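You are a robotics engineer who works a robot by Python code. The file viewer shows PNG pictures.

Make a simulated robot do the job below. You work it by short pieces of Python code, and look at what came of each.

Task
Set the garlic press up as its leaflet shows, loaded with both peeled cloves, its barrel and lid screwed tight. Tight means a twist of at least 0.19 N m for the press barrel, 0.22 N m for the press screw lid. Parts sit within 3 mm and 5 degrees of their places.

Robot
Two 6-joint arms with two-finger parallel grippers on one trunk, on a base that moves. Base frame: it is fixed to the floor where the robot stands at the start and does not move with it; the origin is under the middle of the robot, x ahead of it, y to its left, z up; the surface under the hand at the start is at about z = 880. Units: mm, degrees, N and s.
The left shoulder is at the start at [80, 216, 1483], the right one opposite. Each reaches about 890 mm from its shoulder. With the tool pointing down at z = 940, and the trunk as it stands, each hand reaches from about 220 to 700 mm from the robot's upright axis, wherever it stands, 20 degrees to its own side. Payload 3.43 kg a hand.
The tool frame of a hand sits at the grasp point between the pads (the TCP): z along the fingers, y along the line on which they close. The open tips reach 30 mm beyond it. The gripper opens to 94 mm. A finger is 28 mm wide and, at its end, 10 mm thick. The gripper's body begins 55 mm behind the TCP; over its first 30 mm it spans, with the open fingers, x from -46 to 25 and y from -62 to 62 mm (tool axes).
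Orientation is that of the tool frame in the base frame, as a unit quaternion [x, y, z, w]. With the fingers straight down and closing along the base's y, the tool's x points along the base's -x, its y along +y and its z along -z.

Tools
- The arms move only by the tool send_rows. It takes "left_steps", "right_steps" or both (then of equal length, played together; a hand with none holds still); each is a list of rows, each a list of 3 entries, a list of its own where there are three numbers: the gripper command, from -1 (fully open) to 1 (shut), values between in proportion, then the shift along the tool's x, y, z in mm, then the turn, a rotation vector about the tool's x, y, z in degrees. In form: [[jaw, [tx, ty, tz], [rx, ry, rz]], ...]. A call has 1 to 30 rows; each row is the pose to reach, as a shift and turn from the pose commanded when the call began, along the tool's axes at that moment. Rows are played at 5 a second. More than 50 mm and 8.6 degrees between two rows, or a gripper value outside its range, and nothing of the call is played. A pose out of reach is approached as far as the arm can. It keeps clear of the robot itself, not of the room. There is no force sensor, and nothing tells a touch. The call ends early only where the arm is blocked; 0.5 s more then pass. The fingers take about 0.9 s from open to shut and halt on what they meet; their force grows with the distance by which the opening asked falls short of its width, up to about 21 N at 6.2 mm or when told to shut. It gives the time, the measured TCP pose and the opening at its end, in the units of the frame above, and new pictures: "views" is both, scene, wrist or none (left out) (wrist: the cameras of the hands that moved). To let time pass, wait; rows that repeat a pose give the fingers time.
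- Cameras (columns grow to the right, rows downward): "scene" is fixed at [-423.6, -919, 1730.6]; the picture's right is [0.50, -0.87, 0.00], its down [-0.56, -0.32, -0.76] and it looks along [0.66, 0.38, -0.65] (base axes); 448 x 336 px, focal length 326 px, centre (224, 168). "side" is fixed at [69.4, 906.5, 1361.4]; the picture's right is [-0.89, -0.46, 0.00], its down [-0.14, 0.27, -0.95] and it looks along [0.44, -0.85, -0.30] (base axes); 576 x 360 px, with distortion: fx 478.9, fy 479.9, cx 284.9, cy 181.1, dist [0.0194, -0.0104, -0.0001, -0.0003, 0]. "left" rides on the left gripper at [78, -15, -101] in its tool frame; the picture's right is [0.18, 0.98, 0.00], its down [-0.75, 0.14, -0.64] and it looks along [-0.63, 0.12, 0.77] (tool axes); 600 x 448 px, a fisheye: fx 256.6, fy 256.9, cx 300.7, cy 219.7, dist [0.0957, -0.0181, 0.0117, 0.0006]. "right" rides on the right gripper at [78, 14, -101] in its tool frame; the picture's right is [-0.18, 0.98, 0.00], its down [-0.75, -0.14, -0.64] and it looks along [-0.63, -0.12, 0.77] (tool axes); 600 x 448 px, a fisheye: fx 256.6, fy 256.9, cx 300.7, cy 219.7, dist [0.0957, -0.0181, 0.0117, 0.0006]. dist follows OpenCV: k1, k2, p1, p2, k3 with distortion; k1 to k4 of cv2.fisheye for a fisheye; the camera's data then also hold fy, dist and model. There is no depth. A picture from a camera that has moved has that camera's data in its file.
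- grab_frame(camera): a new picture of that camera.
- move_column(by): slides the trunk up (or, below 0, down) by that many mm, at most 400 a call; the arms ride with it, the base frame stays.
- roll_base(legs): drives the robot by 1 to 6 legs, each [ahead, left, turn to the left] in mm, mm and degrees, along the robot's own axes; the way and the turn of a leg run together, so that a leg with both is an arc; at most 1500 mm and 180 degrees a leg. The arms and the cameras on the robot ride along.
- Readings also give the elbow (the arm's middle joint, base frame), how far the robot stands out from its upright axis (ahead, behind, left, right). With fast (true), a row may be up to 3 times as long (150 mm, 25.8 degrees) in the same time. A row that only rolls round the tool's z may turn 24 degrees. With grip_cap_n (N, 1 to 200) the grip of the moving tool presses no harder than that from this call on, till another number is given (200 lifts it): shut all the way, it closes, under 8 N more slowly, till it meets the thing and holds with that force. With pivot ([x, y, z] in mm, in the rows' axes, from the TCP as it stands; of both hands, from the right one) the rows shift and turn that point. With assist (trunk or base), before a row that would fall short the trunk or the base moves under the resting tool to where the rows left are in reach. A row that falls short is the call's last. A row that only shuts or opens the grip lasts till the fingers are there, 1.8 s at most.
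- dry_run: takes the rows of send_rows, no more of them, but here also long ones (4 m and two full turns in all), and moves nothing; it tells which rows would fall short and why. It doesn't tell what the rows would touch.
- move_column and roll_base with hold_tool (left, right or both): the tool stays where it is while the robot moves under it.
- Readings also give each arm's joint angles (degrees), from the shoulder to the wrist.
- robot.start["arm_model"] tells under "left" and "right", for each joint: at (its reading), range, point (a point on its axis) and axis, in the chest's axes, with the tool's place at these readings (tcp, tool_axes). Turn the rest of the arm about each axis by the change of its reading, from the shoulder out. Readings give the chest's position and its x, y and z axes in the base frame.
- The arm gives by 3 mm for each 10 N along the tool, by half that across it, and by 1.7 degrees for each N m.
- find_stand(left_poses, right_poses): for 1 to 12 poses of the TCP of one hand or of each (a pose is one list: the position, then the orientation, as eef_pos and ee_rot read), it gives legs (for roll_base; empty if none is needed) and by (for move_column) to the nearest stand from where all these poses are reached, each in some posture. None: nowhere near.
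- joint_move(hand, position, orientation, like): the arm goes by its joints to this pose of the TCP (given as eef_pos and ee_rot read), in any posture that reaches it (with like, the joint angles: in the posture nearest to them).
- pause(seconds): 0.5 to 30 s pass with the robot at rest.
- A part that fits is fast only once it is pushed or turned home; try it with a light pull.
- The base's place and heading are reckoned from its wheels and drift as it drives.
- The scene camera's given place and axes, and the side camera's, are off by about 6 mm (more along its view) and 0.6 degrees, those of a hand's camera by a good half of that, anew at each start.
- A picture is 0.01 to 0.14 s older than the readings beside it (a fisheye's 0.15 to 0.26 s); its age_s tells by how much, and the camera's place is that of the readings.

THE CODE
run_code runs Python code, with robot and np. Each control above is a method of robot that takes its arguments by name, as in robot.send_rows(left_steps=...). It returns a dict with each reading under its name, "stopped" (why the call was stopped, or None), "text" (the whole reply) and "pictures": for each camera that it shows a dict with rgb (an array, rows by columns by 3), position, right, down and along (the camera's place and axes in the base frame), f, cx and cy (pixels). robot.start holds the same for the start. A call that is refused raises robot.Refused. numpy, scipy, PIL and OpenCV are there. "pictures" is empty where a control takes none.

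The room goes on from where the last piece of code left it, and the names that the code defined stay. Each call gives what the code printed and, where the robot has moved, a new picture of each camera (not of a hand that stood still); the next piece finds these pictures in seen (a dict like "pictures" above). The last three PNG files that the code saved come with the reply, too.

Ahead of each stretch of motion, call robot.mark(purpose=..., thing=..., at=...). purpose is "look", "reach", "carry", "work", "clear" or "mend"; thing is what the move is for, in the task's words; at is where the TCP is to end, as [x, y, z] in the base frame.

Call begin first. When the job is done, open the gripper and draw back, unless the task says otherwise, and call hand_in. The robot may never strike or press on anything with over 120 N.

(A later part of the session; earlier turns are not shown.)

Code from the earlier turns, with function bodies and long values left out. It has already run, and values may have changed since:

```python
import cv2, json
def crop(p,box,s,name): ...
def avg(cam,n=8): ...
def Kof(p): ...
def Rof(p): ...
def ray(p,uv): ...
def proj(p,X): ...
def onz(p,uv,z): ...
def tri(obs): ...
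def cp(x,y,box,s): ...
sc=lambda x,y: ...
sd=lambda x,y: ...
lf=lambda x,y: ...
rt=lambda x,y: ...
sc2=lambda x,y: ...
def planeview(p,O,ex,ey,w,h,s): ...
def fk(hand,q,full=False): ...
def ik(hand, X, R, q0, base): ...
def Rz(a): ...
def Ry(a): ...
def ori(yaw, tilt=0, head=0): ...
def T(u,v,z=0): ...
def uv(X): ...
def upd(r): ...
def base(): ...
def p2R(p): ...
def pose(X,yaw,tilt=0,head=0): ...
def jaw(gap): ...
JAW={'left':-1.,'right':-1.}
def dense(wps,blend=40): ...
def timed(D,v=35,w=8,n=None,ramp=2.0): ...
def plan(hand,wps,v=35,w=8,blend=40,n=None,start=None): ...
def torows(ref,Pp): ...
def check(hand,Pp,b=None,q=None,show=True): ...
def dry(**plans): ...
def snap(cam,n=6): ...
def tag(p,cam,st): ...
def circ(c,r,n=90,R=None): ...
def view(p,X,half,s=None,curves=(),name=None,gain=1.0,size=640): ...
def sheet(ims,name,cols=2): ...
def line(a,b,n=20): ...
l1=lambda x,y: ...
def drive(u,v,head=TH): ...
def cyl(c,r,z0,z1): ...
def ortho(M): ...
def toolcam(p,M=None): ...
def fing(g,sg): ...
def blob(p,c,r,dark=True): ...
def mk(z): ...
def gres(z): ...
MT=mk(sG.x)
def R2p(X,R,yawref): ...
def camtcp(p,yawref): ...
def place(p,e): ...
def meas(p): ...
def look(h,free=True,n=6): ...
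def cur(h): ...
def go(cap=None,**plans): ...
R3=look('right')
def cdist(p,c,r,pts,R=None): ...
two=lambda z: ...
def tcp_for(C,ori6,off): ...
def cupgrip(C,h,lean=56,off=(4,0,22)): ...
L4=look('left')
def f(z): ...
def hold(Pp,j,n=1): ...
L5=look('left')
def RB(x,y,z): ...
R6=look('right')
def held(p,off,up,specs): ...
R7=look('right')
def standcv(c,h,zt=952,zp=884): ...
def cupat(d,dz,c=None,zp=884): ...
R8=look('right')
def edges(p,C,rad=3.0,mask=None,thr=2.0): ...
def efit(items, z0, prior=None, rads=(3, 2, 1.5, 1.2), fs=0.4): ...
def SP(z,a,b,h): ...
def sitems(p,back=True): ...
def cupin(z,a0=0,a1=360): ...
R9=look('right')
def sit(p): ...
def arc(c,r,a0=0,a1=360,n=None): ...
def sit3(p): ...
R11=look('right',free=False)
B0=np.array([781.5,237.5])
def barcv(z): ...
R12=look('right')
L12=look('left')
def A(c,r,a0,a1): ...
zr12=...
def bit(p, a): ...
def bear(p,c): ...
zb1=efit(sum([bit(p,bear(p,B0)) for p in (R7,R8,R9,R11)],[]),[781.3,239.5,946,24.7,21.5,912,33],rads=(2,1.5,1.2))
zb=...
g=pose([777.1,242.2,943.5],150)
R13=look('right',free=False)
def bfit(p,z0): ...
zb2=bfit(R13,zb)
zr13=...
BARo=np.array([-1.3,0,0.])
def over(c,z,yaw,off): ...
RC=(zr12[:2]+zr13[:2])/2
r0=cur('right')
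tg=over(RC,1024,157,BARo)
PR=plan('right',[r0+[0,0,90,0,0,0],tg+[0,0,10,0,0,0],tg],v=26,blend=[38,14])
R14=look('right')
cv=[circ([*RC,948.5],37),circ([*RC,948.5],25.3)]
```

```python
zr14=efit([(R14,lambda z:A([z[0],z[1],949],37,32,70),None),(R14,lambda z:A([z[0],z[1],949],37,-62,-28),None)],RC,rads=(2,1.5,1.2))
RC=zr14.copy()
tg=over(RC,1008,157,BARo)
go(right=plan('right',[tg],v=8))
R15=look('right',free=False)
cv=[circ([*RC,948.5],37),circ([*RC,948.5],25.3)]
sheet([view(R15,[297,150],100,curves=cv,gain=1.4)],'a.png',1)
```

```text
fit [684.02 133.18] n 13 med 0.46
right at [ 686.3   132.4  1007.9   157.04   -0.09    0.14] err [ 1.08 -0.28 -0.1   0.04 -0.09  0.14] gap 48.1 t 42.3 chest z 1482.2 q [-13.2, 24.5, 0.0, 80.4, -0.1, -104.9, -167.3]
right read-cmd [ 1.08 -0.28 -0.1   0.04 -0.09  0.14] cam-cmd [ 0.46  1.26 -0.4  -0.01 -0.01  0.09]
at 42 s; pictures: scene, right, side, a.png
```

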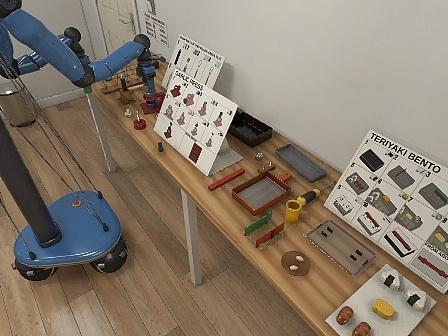

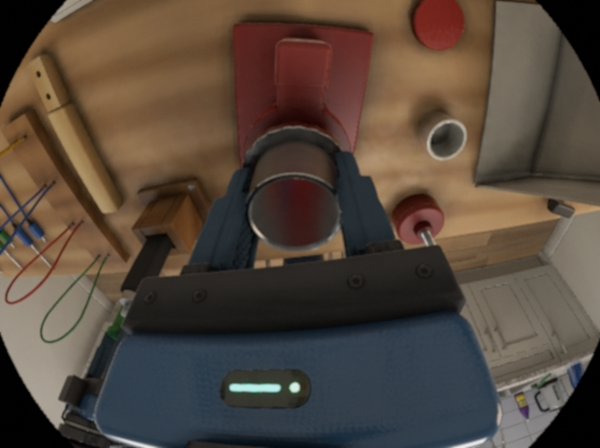

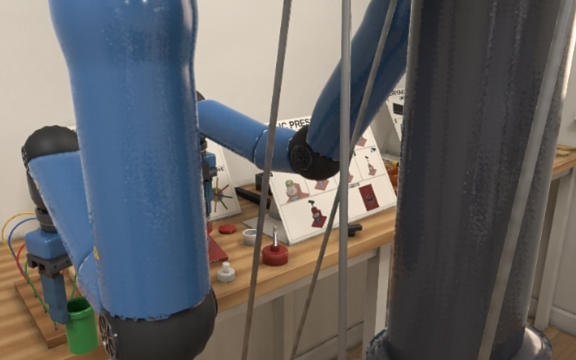

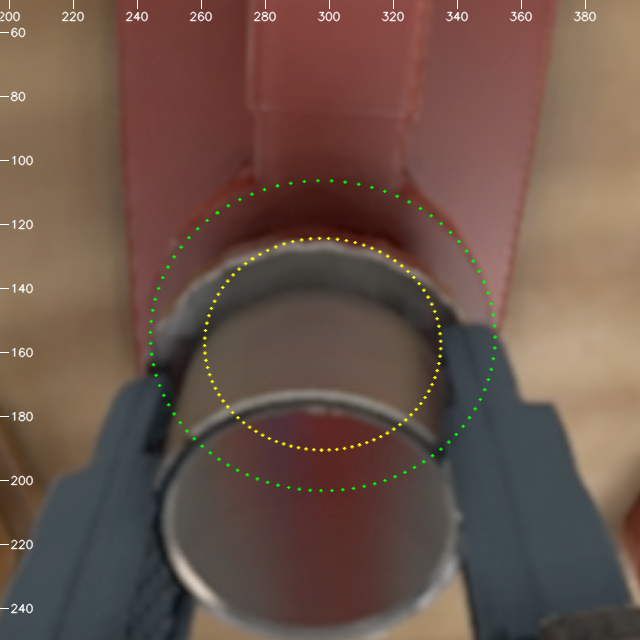

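```python
tg=over(RC+[.4,.1],991,157,BARo)
go(right=plan('right',[tg],v=7))
R16=look('right',free=False); L16=look('left',free=False)
sheet([view(R16,[297,120],120,curves=cv,gain=1.4),view(L16,[30,190],60,gain=1.4),view(L12,[30,190],60,gain=1.4)],'a.png',3)
```

```text
right at [684.7  131.1  993.8  157.04   0.     0.  ] err [-0.92 -1.68  2.8   0.04  0.    0.  ] gap 48.1 t 43.5 chest z 1482.9 q [-13.1, 24.4, 0.0, 77.8, 0.0, -102.2, -167.4]
right read-cmd [-0.92 -1.68  2.8   0.04  0.    0.  ] cam-cmd [-0.16 -0.29  3.23  0.05  0.06  0.07]
left read-cmd [-0.59 -0.9   0.93 -0.03  0.06 -0.09] cam-cmd [-0.61 -0.22  0.48 -0.02 -0.05 -0.1 ]
at 44 s; pictures: scene, right, side, a.png
```

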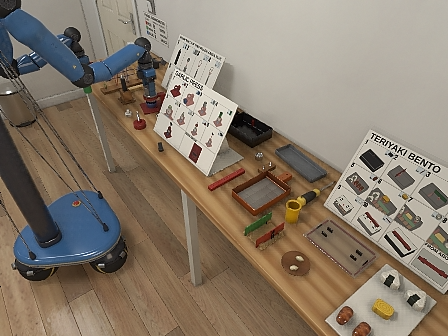

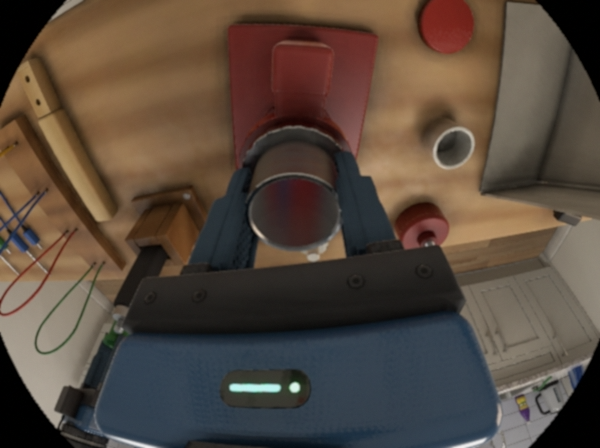

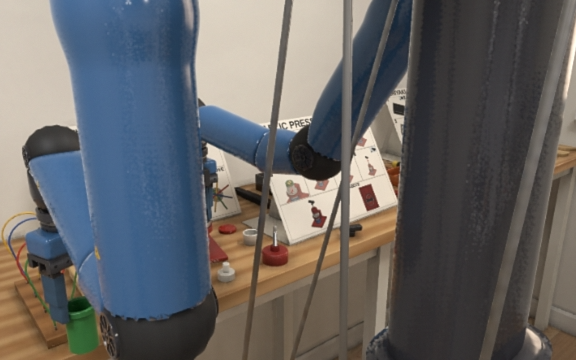

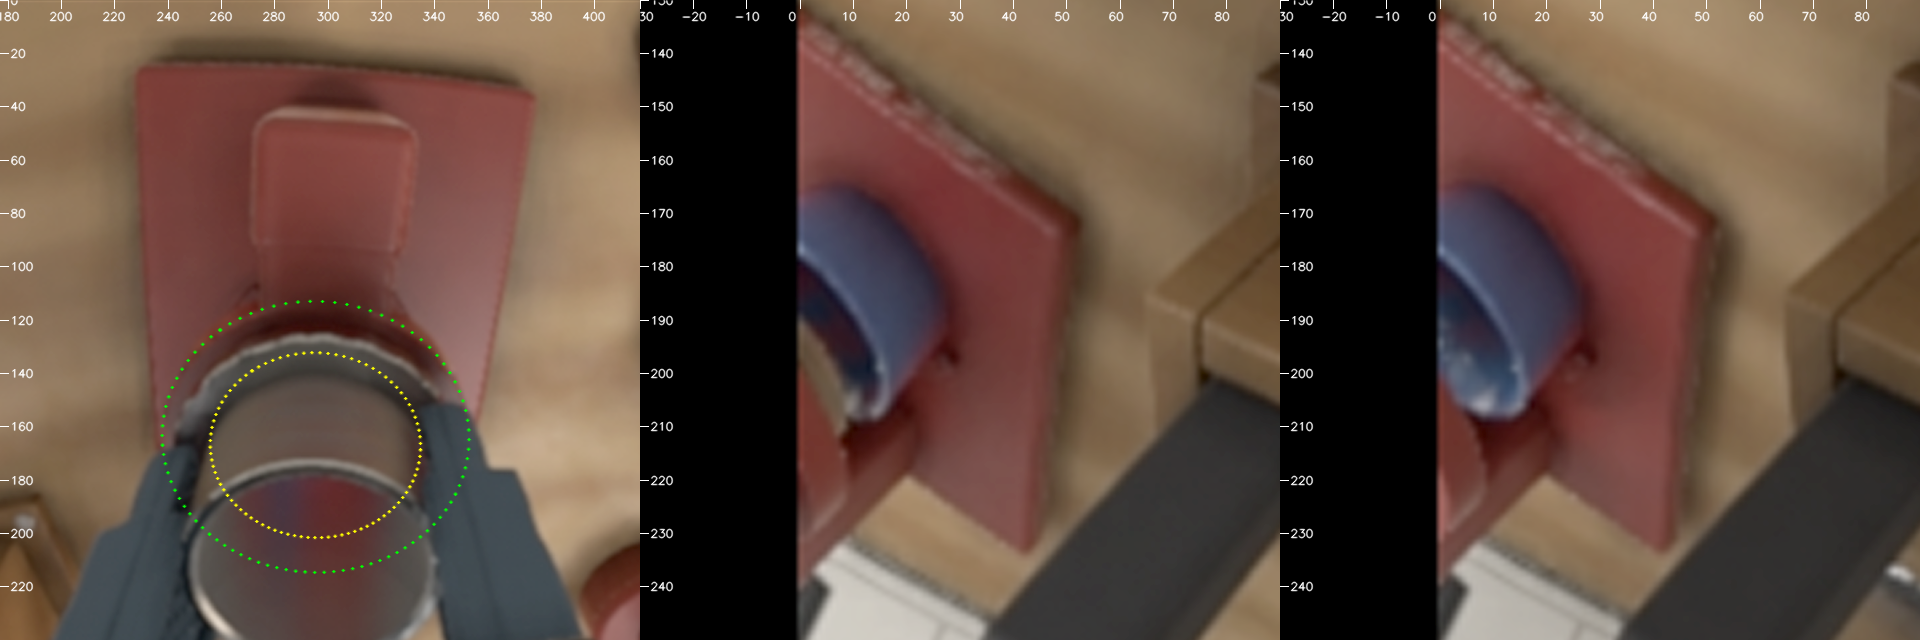

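```python
def turn(h,c,off,dyaw,dz,step=20,cap=None):
    e=cur(h); n=int(np.ceil(abs(dyaw)/step))+ (1 if abs(dyaw)>60 else 0)
    wts=np.ones(n); 
    if abs(dyaw)>60: wts[0]=wts[-1]=.5
    s=np.cumsum(wts)/wts.sum(); z0=e[2]
    Pp=np.array([np.r_[over(c,z0+dz*t,e[3]+dyaw*t,off),JAW[h]] for t in s])
    return go(cap=cap,**{h:Pp})
def shift(a,b,box):
    x0,y0,x1,y1=box; f=lambda p:cv2.GaussianBlur(cv2.cvtColor(p['rgb'],cv2.COLOR_RGB2GRAY).astype(np.float32),(0,0),.7)
    m=np.zeros(a['rgb'].shape[:2],np.uint8); m[y0:y1,x0:x1]=1
    W=np.eye(2,3,dtype=np.float32); cc,W=cv2.findTransformECC(f(a),f(b),W,cv2.MOTION_TRANSLATION,(3,60,1e-5),m,1); return W[:,2]
def standmove(a,b):
    ref=shift(a,b,(84,140,150,215)); print('FL',shift(a,b,(38,162,60,186))-ref,'BL',shift(a,b,(32,220,47,238))-ref,'ref',ref)
CB=RC+[.2,-.3]
robot.mark(purpose='work',thing='press barrel',at=[*RC,990])
turn('right',CB,BARo,-240,-2.5)
R17=look('right',free=False); L17=look('left',free=False); standmove(L16,L17)
sheet([view(R17,[297,170],130,gain=1.4),view(L17,[30,190],60,gain=1.4)],'a.png',2)
```

```text
right at [684.8  134.8  991.8  -81.24  -0.16  -0.01] err [ 0.73  0.63  3.3   1.76 -0.16 -0.01] gap 49.0 t 46.9 chest z 1482.5 q [-13.4, 24.0, 0.0, 78.1, -0.2, -102.0, 71.2]
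right read-cmd [ 0.73  0.63  3.3   1.76 -0.16 -0.01] cam-cmd [ 1.36  1.02  3.63  1.75 -0.24 -0.11]
left read-cmd [-1.19 -0.9   0.13 -0.03 -0.06 -0.2 ] cam-cmd [-0.97  0.62  0.78 -0.01 -0.03  0.05]
FL [1.73 4.29] BL [ 5.17 -5.24] ref [-0.51  0.14]
at 47 s; pictures: scene, right, side, a.png
```

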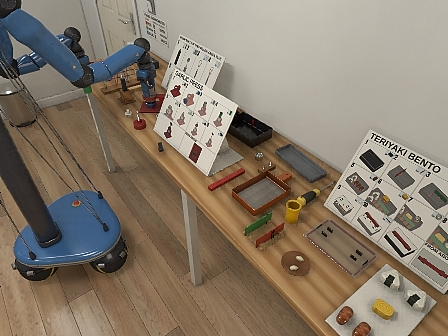

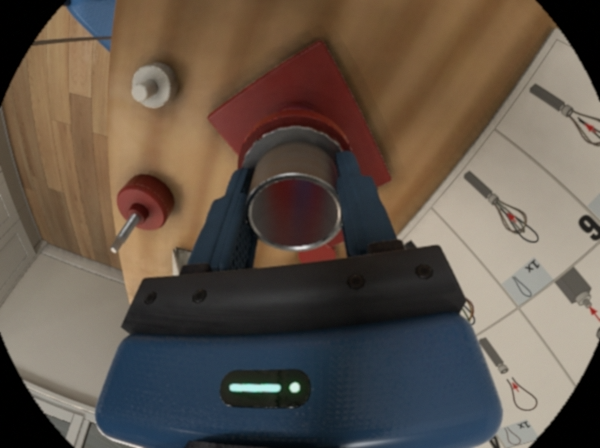

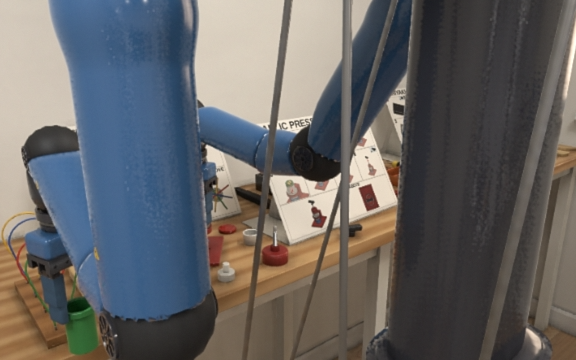

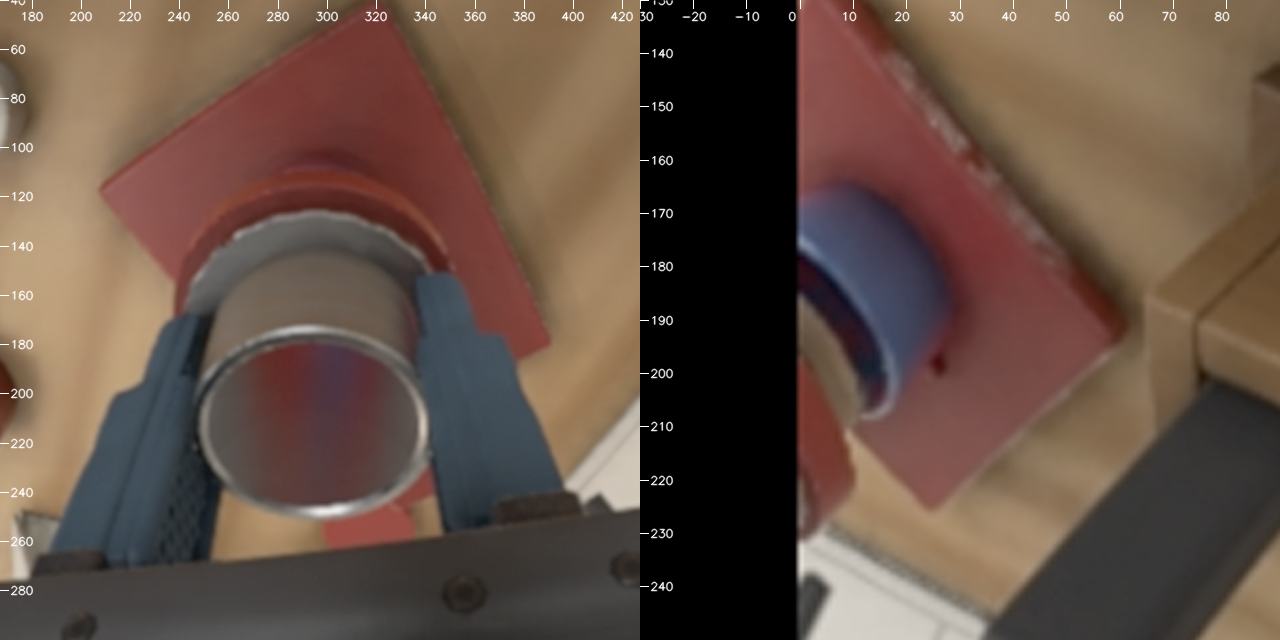

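```python
Ps=[onz(R17,a,887) for a in [(208,117),(321,39),(390,180)]]
print(Ps); d=Ps[2]-Ps[1]; print('head',np.degrees(np.arctan2(d[1],d[0])),np.linalg.norm(d)); d=Ps[1]-Ps[0]; print('head',np.degrees(np.arctan2(d[1],d[0]))-90,np.linalg.norm(d))
a=onz(L17,(58.5,195),887);b=onz(L17,(25,226),887);d=b-a;print(a,b,np.degrees(np.arctan2(d[1],d[0])),np.linalg.norm(d))
SC17=snap('scene',10);SD17=snap('side')
sheet([view(SC17,(150,97),26,gain=1.3),view(SD17,(215,235),45,gain=1.3)],'a.png')
```

```text
[array([612.43, 153.62, 887.  ]), array([704.77, 208.02, 887.  ]), array([772.01,  87.66, 887.  ])]
head -60.80648233888855 137.8632381413864
head -59.4973993284069 107.16676048097854
[708.41 206.87 887.  ] [777.1   88.72 887.  ] -59.82873327830854 136.65823917916745
at 47 s; pictures: a.png
```

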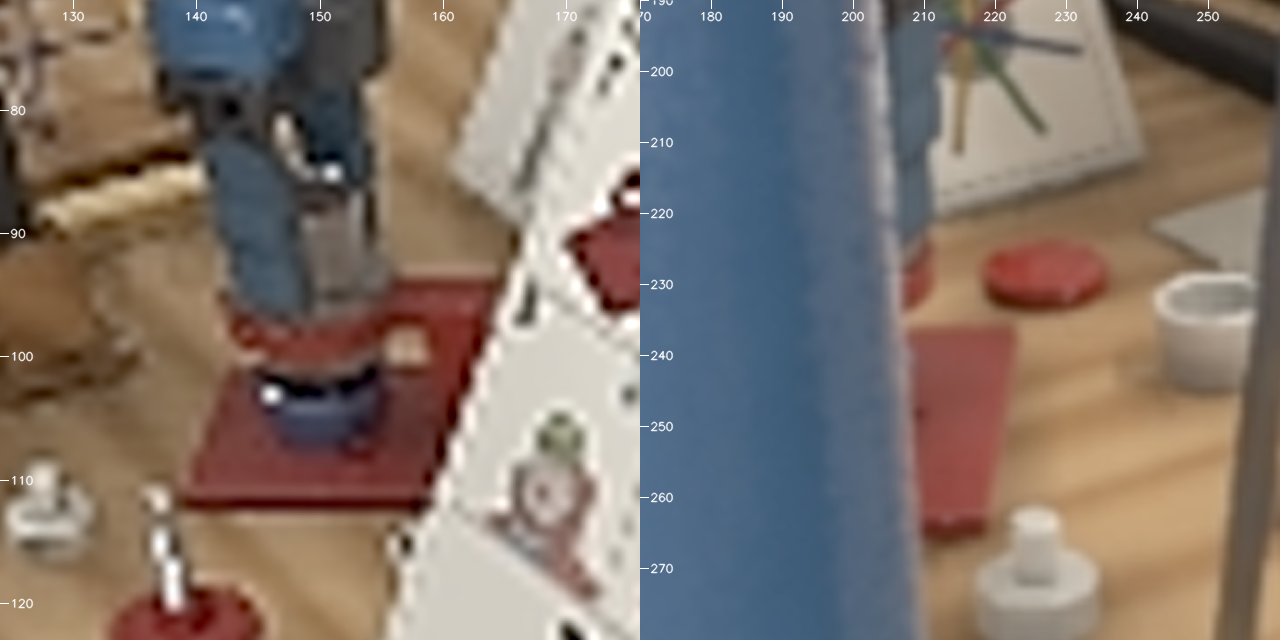

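```python
robot.mark(purpose='mend',thing='press stand',at=[*RC,993])
e=cur('right'); CB=CB+[.4,.4]
Pp=np.array([np.r_[over(CB,z,y,BARo),1] for z,y in [(991.5,-81.8),(993,-81.2),(993,-77),(993,-70),(993,-63),(992.5,-58.5),(992,-57.7)]])
go(right=Pp)
R18=look('right',free=False); L18=look('left',free=False); standmove(L16,L18)
print('stand in hand picture',shift(R17,R18,(203,108,222,128)),shift(R17,R18,(310,34,332,56)))
sheet([view(R17,[297,150],130,gain=1.4),view(R18,[297,150],130,gain=1.4),view(L16,[30,190],60,gain=1.4),view(L18,[30,190],60,gain=1.4)],'a.png',2)
```

```text
right at [685.4  134.4  992.9  -58.15  -0.21  -0.14] err [ 1.47  0.02  0.9  -0.45 -0.21 -0.14] gap 47.8 t 48.5 chest z 1483.1 q [-13.4, 23.8, 0.0, 78.6, -0.1, -102.2, 48.2]
right read-cmd [ 1.47  0.02  0.9  -0.45 -0.21 -0.14] cam-cmd [ 1.22  0.68  0.59 -0.44 -0.28 -0.06]
left read-cmd [-0.49 -0.8   0.23 -0.03 -0.06 -0.08] cam-cmd [ 0.74 -0.82 -0.21 -0.01 -0.11  0.1 ]
FL [1.92 4.48] BL [ 4.31 -4.39] ref [-0.74 -0.47]
Traceback (most recent call last):
  File "code43", line 7, in <module>
    print('stand in hand picture',shift(R17,R18,(203,108,222,128)),shift(R17,R18,(310,34,332,56)))
                                                                   ~~~~~^^^^^^^^^^^^^^^^^^^^^^^^^
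  File "code41", line 12, in shift
    W=np.eye(2,3,dtype=np.float32); cc,W=cv2.findTransformECC(f(a),f(b),W,cv2.MOTION_TRANSLATION,(3,60,1e-5),m,1); return W[:,2]
                                         ~~~~~~~~~~~~~~~~~~~~^^^^^^^^^^^^^^^^^^^^^^^^^^^^^^^^^^^^^^^^^^^^^^^^^^^^
cv2.error: OpenCV(4.12.0) /io/opencv/modules/video/src/ecc.cpp:589: error: (-7:Iterations do not converge) The algorithm stopped before its convergence. The correlation is going to be minimized. Images may be uncorrelated or non-overlapped in function 'findTransformECC'
at 49 s; pictures: scene, right, side
```

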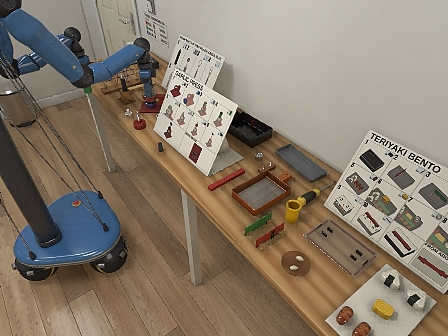

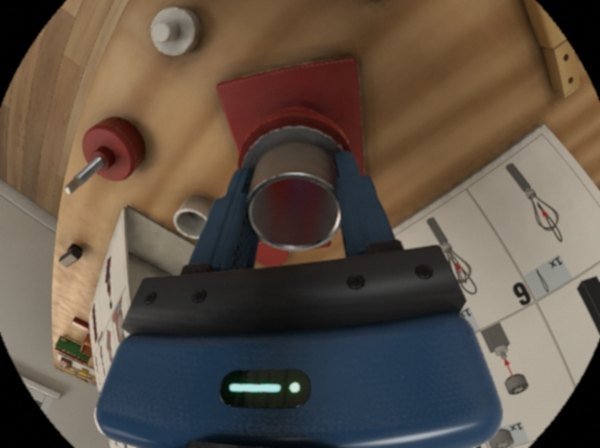

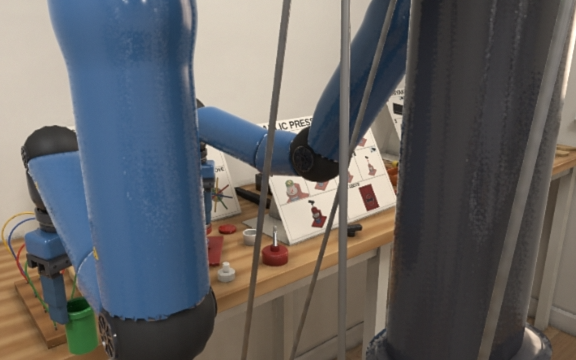

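```python
robot.mark(purpose='mend',thing='press barrel',at=[*RC,992])
Pp=np.array([np.r_[over(CB,z,y,BARo),1] for z,y in [(990,-61),(989,-68),(988.5,-75),(988.5,-80),(988.5,-82.5)]])
go(right=Pp)
R19=look('right',free=False); L19=look('left',free=False); standmove(L17,L19)
print('stand in hand picture',shift(R17,R19,(203,108,222,128)),shift(R17,R19,(310,34,332,56)))
sheet([view(R17,[297,150],130,gain=1.4),view(R19,[297,150],130,gain=1.4)],'a.png',2)
```

```text
right at [684.2  135.4  992.   -80.18  -0.16  -0.01] err [-0.25  0.83  3.5   2.32 -0.16 -0.01] gap 48.7 t 49.8 chest z 1483.0 q [-13.4, 24.0, 0.0, 78.1, -0.2, -102.1, 70.2]
right read-cmd [-0.25  0.83  3.5   2.32 -0.16 -0.01] cam-cmd [ 0.29  0.38  3.92  2.19 -0.3   0.05]
left read-cmd [ 0.51 -1.4  -0.17 -0.03 -0.06 -0.2 ] cam-cmd [ 0.75  0.71 -0.33 -0.07  0.01 -0.01]
FL [-0.25 -0.08] BL [ 0.12 -0.16] ref [-0.03  0.06]
stand in hand picture [ 0.76 -4.07] [2.72 1.49]
at 50 s; pictures: scene, right, side, a.png
```

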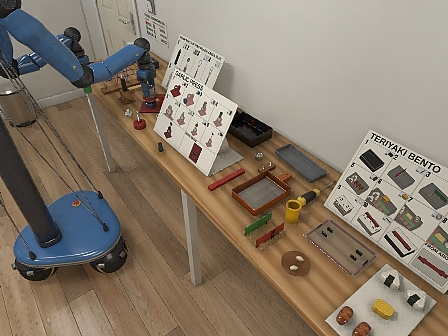

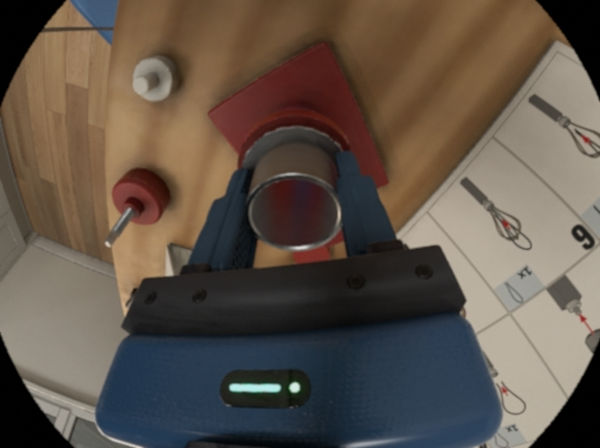

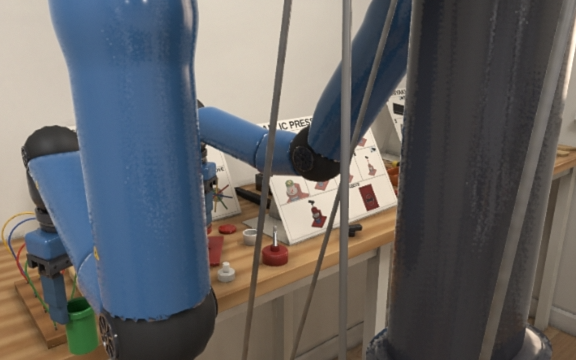

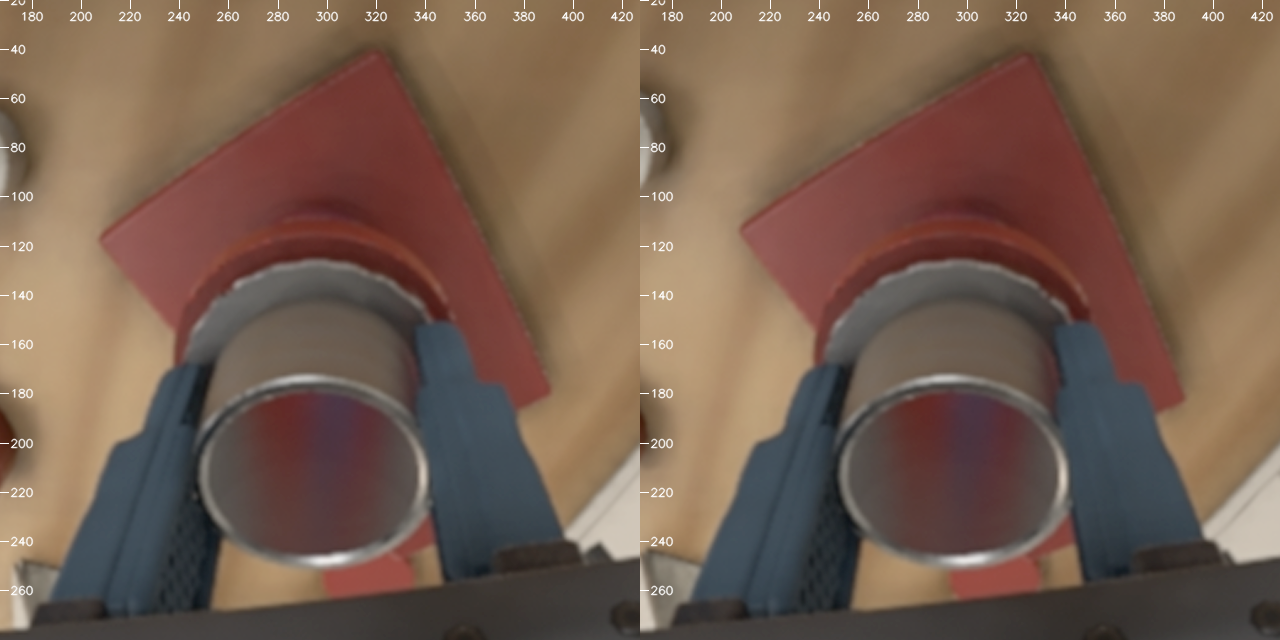

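```python
def topview(p,c,z,half=45,s=7):
    return planeview(p,np.array([c[0]+half,c[1]+half,z]),[0,-1,0],[-1,0,0],2*half,2*half,s)
sheet([topview(p,[167,-831],888) for p in (R6,R3,L4,L5)],'a.png')
```

```text
at 50 s; pictures: a.png
```

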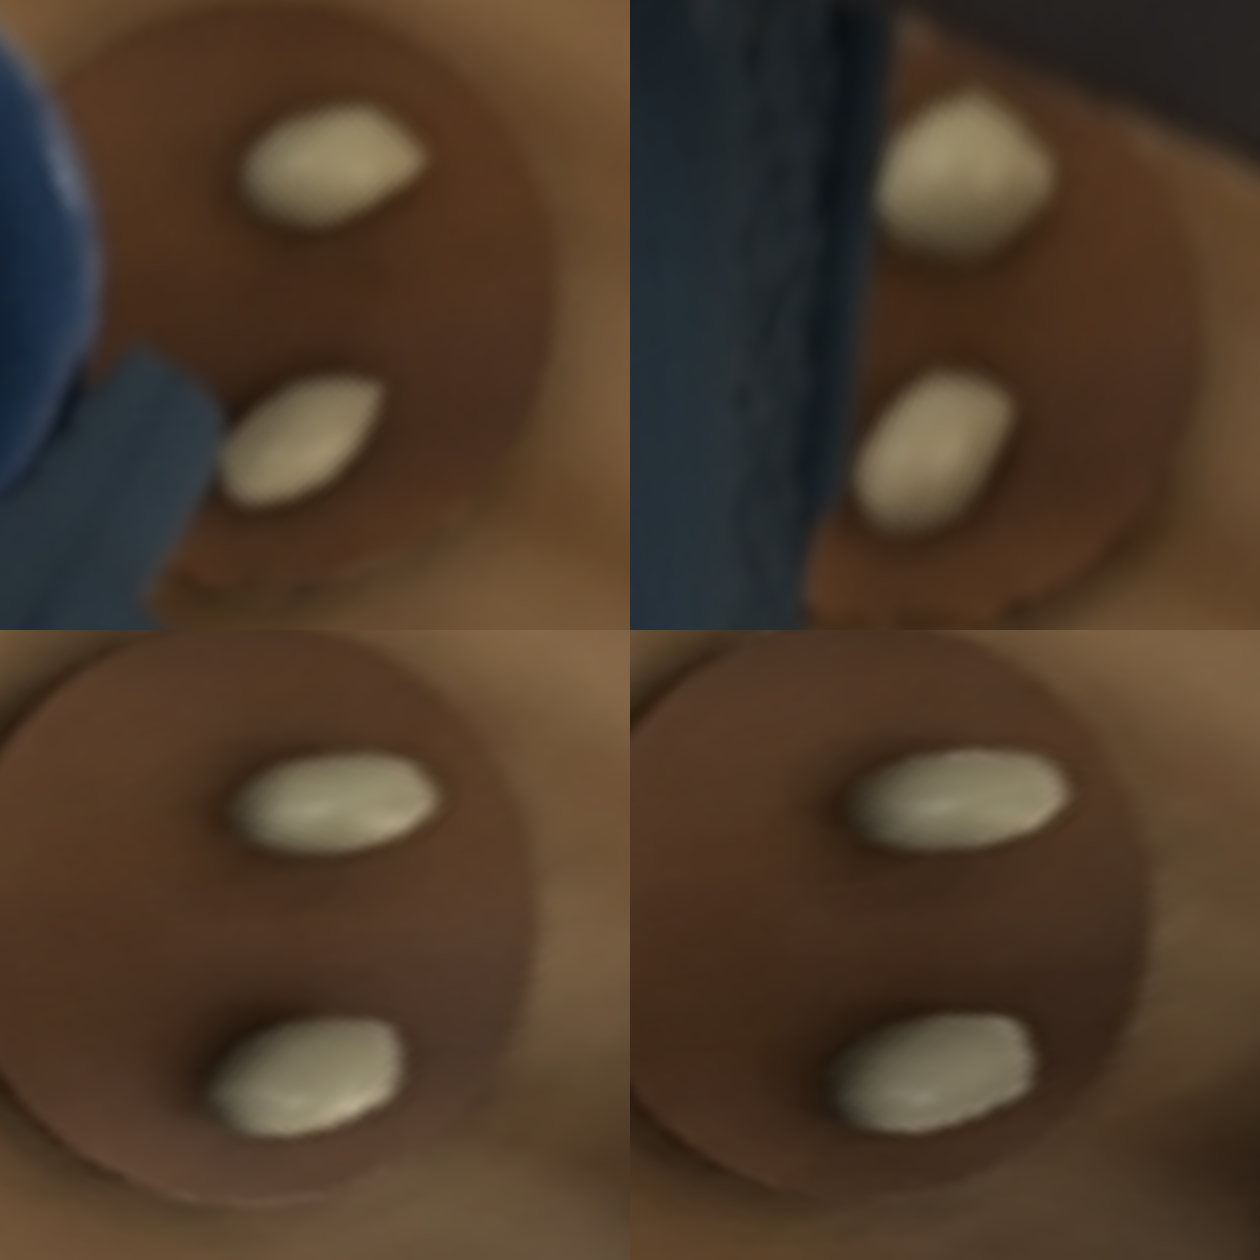

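```python
robot.mark(purpose='clear',thing='press barrel',at=RB(390,-235,1003).tolist())
e=cur('right'); a=e.copy(); a[2]=991.5; a[3]=-81.5; b=a.copy(); b[2]=992.5
go(right=np.array([np.r_[a,jaw(58)],np.r_[b,jaw(66)],np.r_[b,jaw(66)]]))
r0=cur('right')
PR=plan('right',[r0+[0,0,52,0,0,0],pose([590,105,1035],-78,3,-20),np.r_[pose(RB(390,-235,1003),-75),jaw(50)]],v=30,blend=[18,40]); check('right',PR)
BT=np.array([685.5,133.8])
PL=plan('left',[pose([585,350,1008],-10),pose([595,215,1040],-16,3,-50),pose([640,158,1098],-20,2,-50),pose([*BT,1099],-23.4)],v=32,blend=[60,50,25]); check('left',PL)
PL=np.vstack([[np.r_[cur('left'),1]]*2,PL])
n=len(PL); PRp=np.vstack([PR]+[PR[-1:]]*(n-len(PR)))
print(np.linalg.norm(PL[:,:2]-PRp[:,:2],axis=1).round(0)); print(np.linalg.norm(PL[:,:2]-[688,303],axis=1).round(0)); print(PL[:,2].round(0)); print(PL[:,:2].round(0).tolist())
```

```text
right at [683.8  134.2  994.4  -81.33  -0.16  -0.01] err [-0.65 -0.37  1.9   0.17 -0.16 -0.01] gap 65.5 t 50.7 chest z 1482.1 q [-13.4, 23.8, 0.0, 78.5, -0.2, -102.3, 71.2]
right 11 rows; ik err 0.0 least margin (np.float64(1.2), 7, array([  -2.22,    2.  ,    0.  ,  113.19,    0.03, -113.78,   55.26])) end [   3.57   -5.21    0.    118.19   -0.01 -113.     48.03]
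left 16 rows; ik err 0.0 least margin (np.float64(1.3), 12, array([ -35.85,   30.6 ,    0.  ,   85.2 ,   -0.36, -113.75,   39.6 ])) end [ -33.03   41.45    0.     67.6     0.01 -109.06   33.04]
[376. 376. 371. 354. 331. 308. 287. 267. 251. 237. 217. 197. 184. 181. 185. 200. 216. 221.]
[214. 214. 208. 188. 164. 143. 125. 110. 102.  99. 105. 116. 127. 137. 147. 157. 166. 169.]
[1002. 1002. 1002. 1003. 1004. 1006. 1007. 1011. 1016. 1022. 1029. 1039. 1053. 1071. 1089. 1098. 1099. 1099.]
[[614.0, 504.0], [614.0, 504.0], [612.0, 496.0], [608.0, 473.0], [602.0, 443.0], [597.0, 413.0], [592.0, 382.0], [589.0, 352.0], [588.0, 321.0], [589.0, 291.0], [592.0, 261.0], [596.0, 232.0], [605.0, 206.0], [619.0, 185.0], [635.0, 166.0], [658.0, 148.0], [679.0, 137.0], [686.0, 134.0]]
at 51 s; pictures: scene, right, side
```

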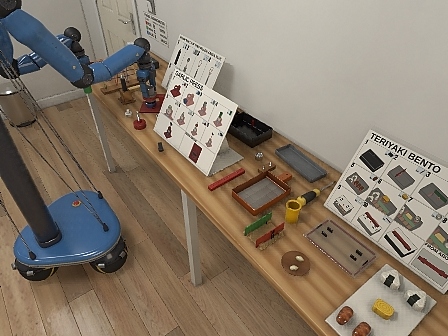

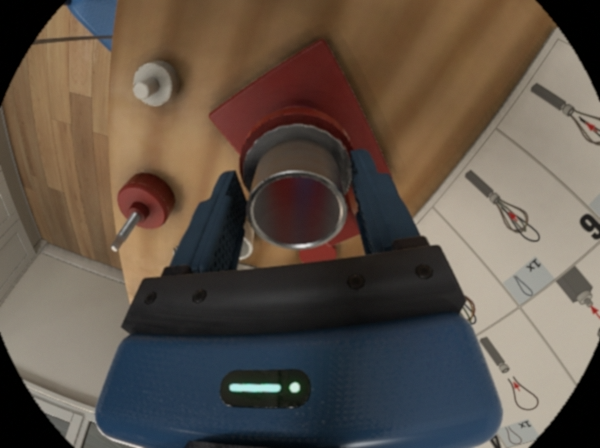

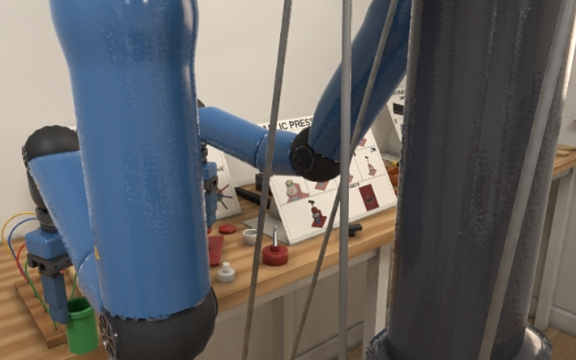

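```python
R20=look('right')
r0=cur('right')
PR=plan('right',[r0+[0,0,52,0,0,0],pose([580,90,1032],-78,3,-20),np.r_[pose(RB(390,-290,1003),-72),jaw(44)]],v=34,blend=[18,40]); check('right',PR)
PL=plan('left',[pose([585,350,1008],-6),pose([597,215,1040],-9,3,-50),pose([640,158,1098],-14,2,-50),pose([*BT,1099],-20)],v=32,blend=[60,50,25]); check('left',PL)
PL=np.vstack([[np.r_[cur('left'),1]]*1,PL])
robot.mark(purpose='carry',thing='green sieve basket',at=[*BT,1022])
go(left=PL,right=PR)
L21=look('left');R21=look('right')
def presscv(c,zt=949): return [circ([c[0],c[1],zt],37),circ([c[0],c[1],zt+8],33),circ([c[0],c[1],zt+44],24.6),circ([c[0],c[1],zt+44],21.3)]
BKc=lambda p:held(L21,[0,0,91.7],[0,0,-1],[(0,20.2)])
sheet([view(L21,[300,140],70,curves=presscv(BT),gain=1.4),view(L21,[300,140],70,gain=1.4),view(R21,[*BT,975],60,curves=presscv(BT)+BKc(0),gain=1.4),view(R21,[*BT,975],60,gain=1.4)],'a.png')
```

```text
right read-cmd [-0.65 -0.37  1.9   0.17 -0.16 -0.01] cam-cmd [ 0.07 -0.72 -1.33  0.09 -0.27  0.05]
right 11 rows; ik err 0.0 least margin (np.float64(1.4), 7, array([   4.11,    1.59,    0.  ,  113.32,    0.19, -113.55,   47.34])) end [  13.48   -3.93    0.    116.88   -0.01 -112.96   35.12]
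left 16 rows; ik err 0.0 least margin (np.float64(1.3), 12, array([ -35.82,   30.62,    0.  ,   85.18,   -0.36, -113.74,   45.66])) end [ -33.02   41.45    0.     67.6     0.01 -109.06   36.44]
left at [ 684.6   131.3  1099.4   -20.04    0.21   -0.15] err [-0.9  -2.5   0.4  -0.04  0.21 -0.15] gap 48.4 t 54.5 chest z 1482.1 q [-33.2, 41.6, 0.0, 67.3, -0.2, -108.8, 36.4]
right at [ 448.1    29.9  1003.6   -72.02   -0.19    0.13] err [-0.74  0.14  0.6  -0.02 -0.19  0.13] gap 45.1 t 54.5 chest z 1482.1 q [13.4, -3.8, 0.0, 116.7, -0.1, -112.9, 35.1]
left read-cmd [-0.9  -2.5   0.4  -0.04  0.21 -0.15] cam-cmd [-0.38 -0.63 -0.1  -0.15  0.02 -0.15]
right read-cmd [-0.74  0.14  0.6  -0.02 -0.19  0.13] cam-cmd [ 1.42 -0.02 -0.45 -0.04 -0.19  0.05]
at 54 s; pictures: scene, right, left, side, a.png
```

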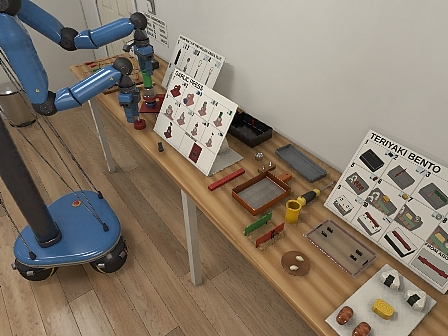

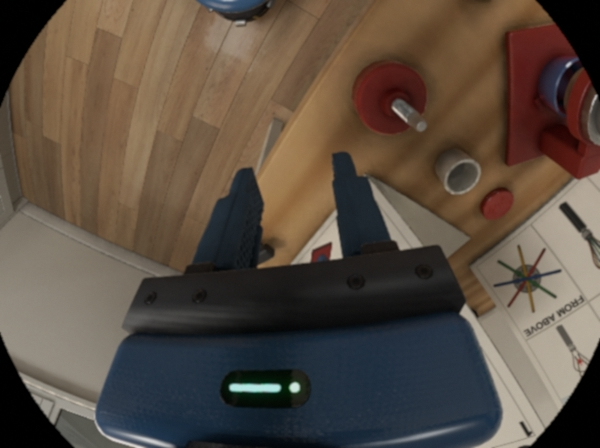

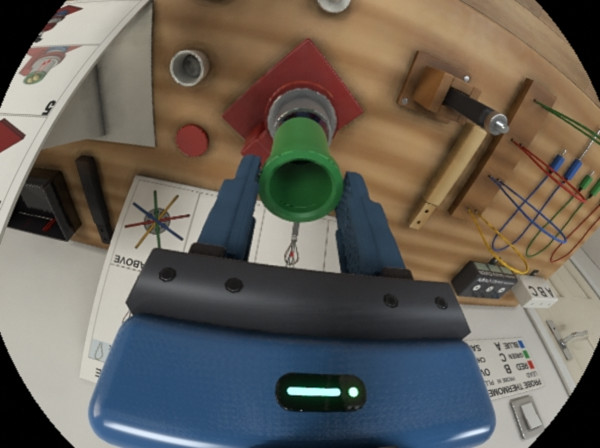

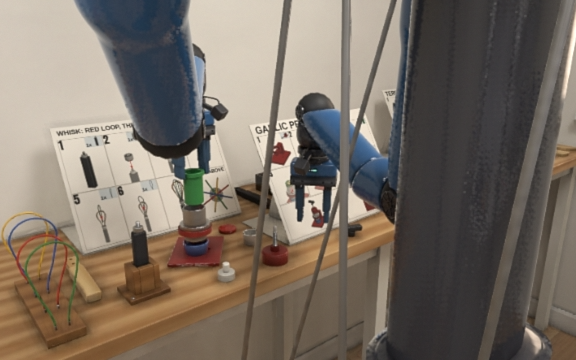

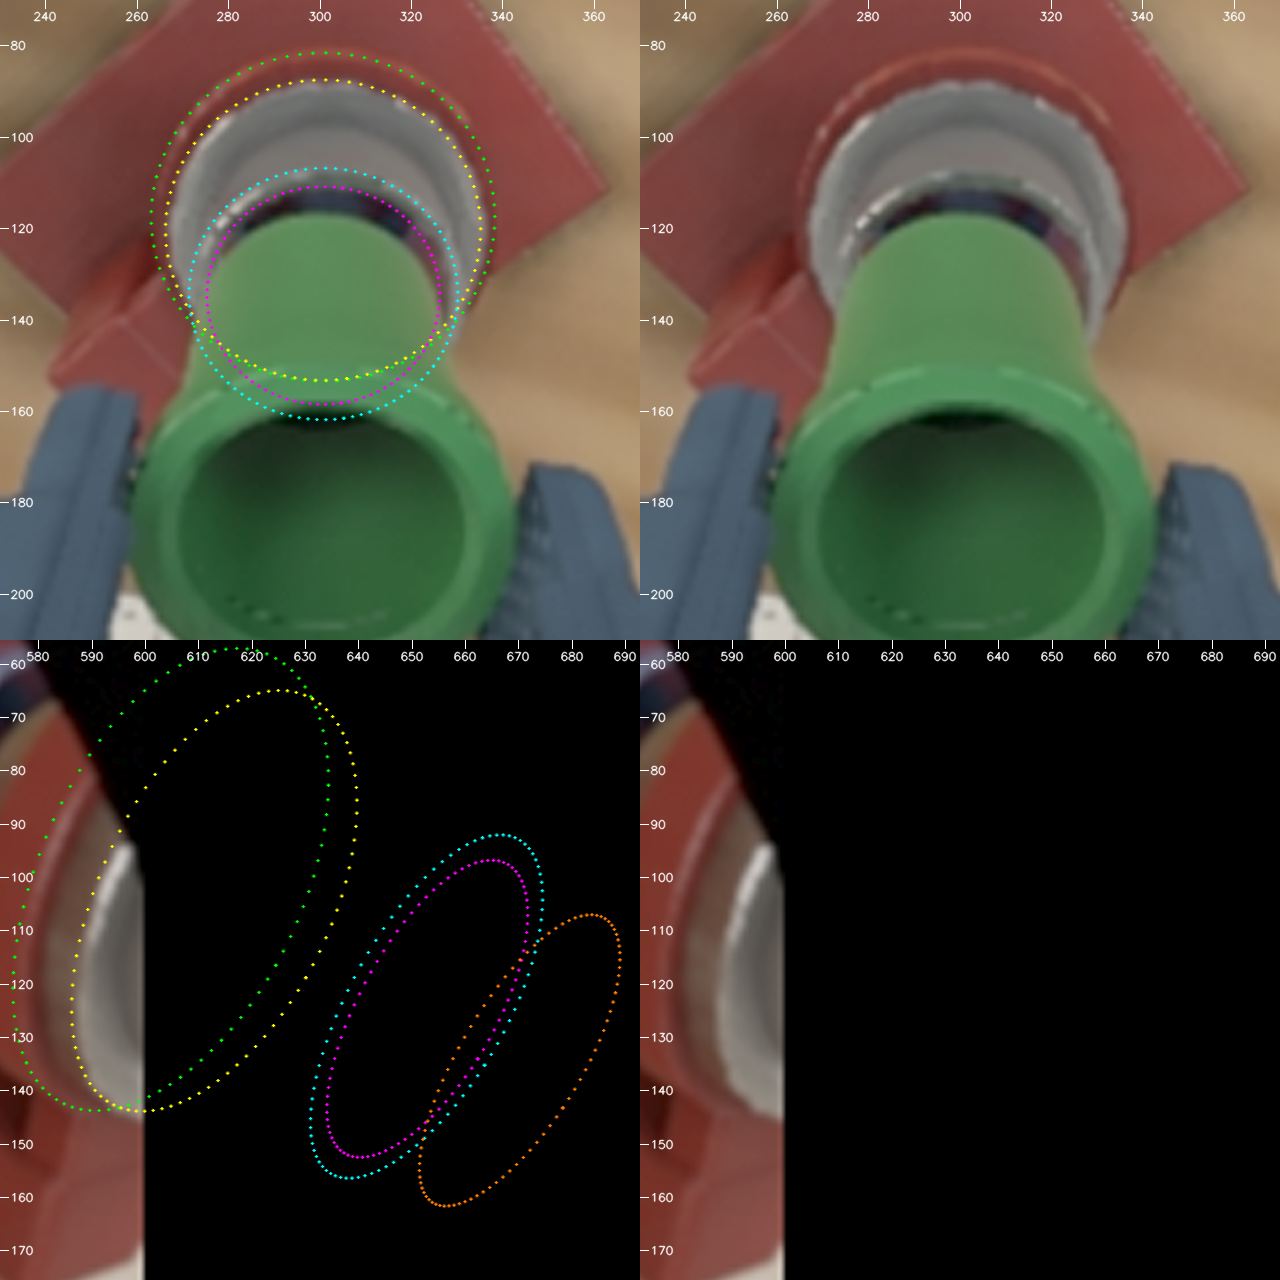

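```python
SD21=snap('side',10)
a0=bear(L21,BT)
zp=efit([(L21,lambda z:arc([z[0],z[1],993],21.3,a0-45,a0+45),None),(L21,lambda z:arc([z[0],z[1],957],33,a0-100,a0+100),None)],BT,rads=(2,1.5,1.2))
L21t=toolcam(L21,MT)
zk=efit([(L21t,lambda z:arc([z[0],z[1],91.5],20.2,-70,70),None)],[0,0],rads=(2,1.5,1.2))
zk2=efit([(L21t,lambda z:arc([z[0],z[1],22.3],24.4,125,235),None)],[0,0],rads=(2,1.5,1.2))
print('basket bottom',L21['e'][:3]+p2R(L21['e'])@[*zk,91.5],'barrel',zp)
view(SD21,(196,215),52,name='a.png',size=900,gain=1.2);
```

```text
fit [685.85 134.76] n 58 med 0.21
fit [ 0.78 -0.26] n 28 med 0.11
fit [ 0.93 -0.19] n 22 med 0.1
basket bottom [ 684.58  133.48 1007.54] barrel [685.85 134.76]
at 54 s; pictures: a.png
```

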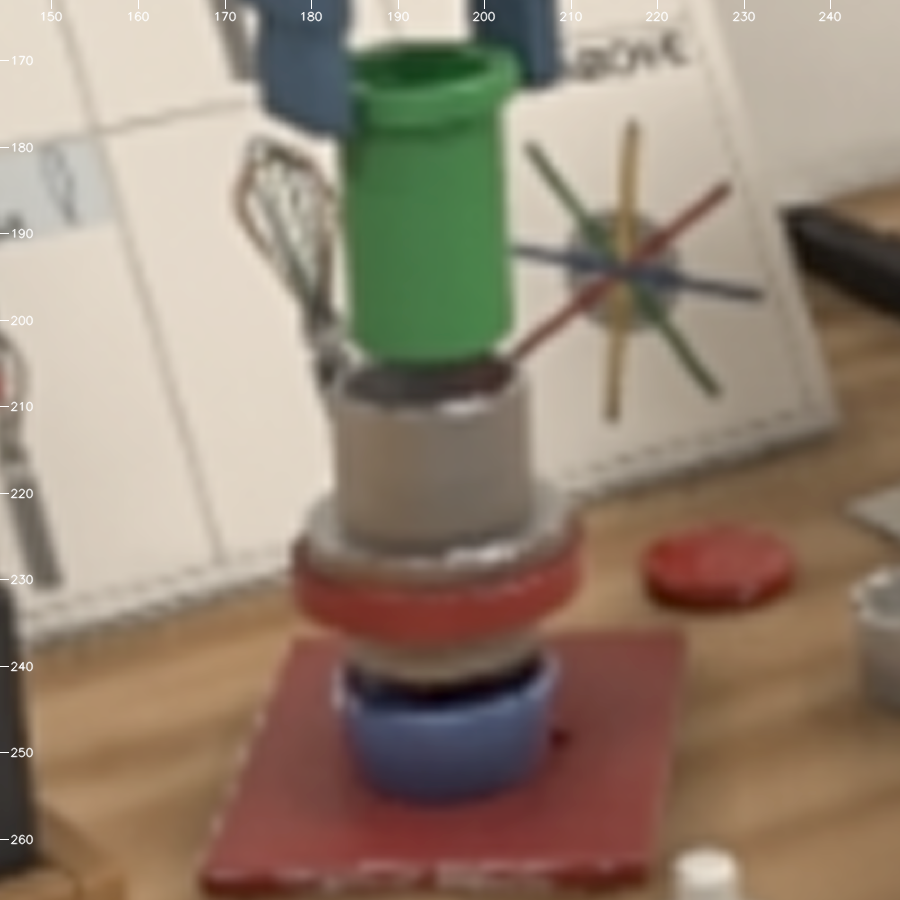

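```python
BKo=np.array([.8,-.25,0]); BT=zp.copy()
go(left=plan('left',[over(BT,1093,-20,BKo),over(BT,1077,-20,BKo)],v=8,blend=3))
L22=look('left',free=False)
sheet([view(L22,[300,140],70,curves=presscv(BT),gain=1.4),view(snap('side'),(196,215),52,gain=1.2)],'a.png')
```

```text
left at [ 687.5   135.   1076.9   -20.04    0.21   -0.15] err [ 0.82  0.27 -0.1  -0.04  0.21 -0.15] gap 48.4 t 55.7 chest z 1482.1 q [-33.0, 40.9, 0.0, 64.6, -0.2, -105.5, 36.2]
left read-cmd [ 0.82  0.27 -0.1  -0.04  0.21 -0.15] cam-cmd [ 0.79 -0.73 -0.21 -0.03 -0.06 -0.05]
at 56 s; pictures: scene, left, side, a.png
```

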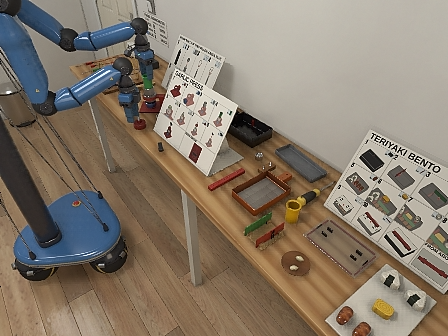

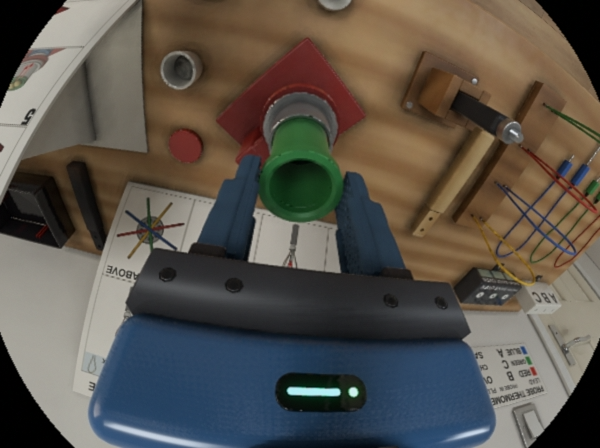

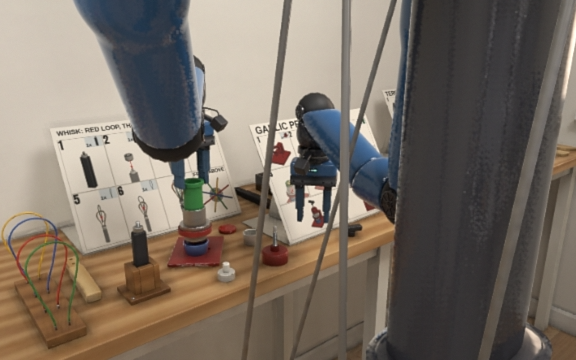

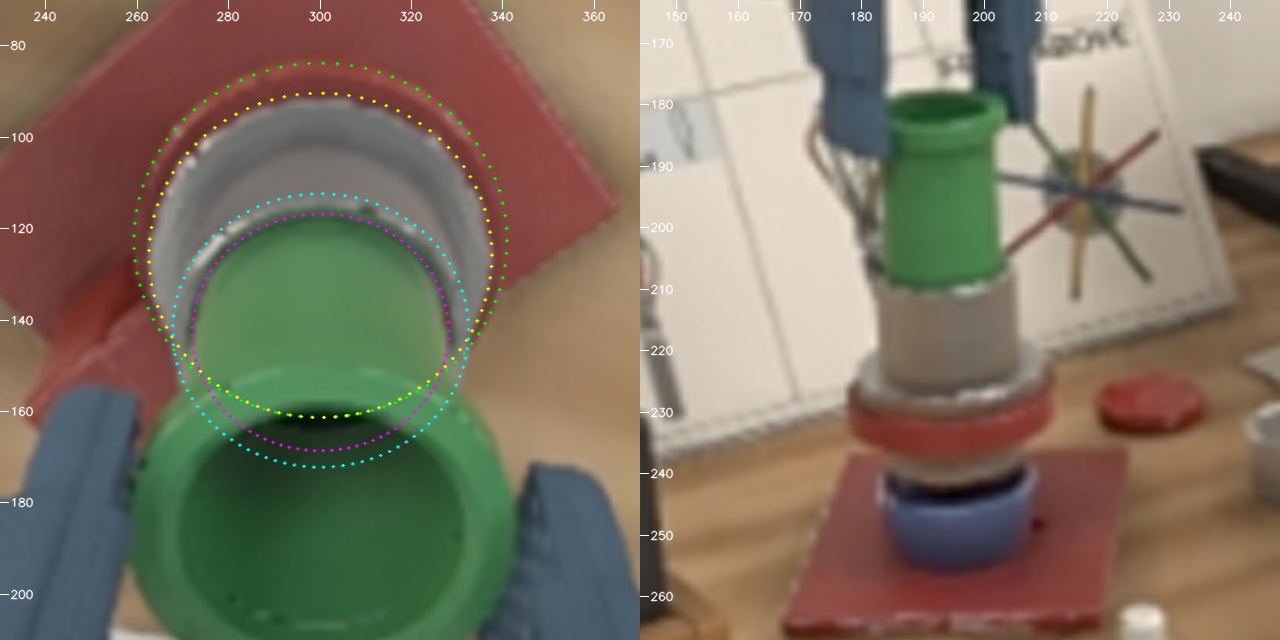

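```python
go(left=plan('left',[over(BT,1021.5,-20,BKo)],v=12))
L23=look('left',free=False)
sheet([view(L23,[300,160],70,curves=presscv(BT),gain=1.4),view(snap('side'),(196,215),52,gain=1.2)],'a.png')
```

```text
left at [ 686.6   132.8  1026.6   -19.92    0.47   -0.66] err [-0.08 -1.93  5.1   0.08  0.47 -0.66] gap 48.4 t 57.3 chest z 1483.2 q [-33.2, 40.4, 0.0, 56.4, -0.7, -96.8, 36.4]
left read-cmd [-0.08 -1.93  5.1   0.08  0.47 -0.66] cam-cmd [-0.18 -1.13  5.71 -0.03  0.23 -0.7 ]
at 57 s; pictures: scene, left, side, a.png
```

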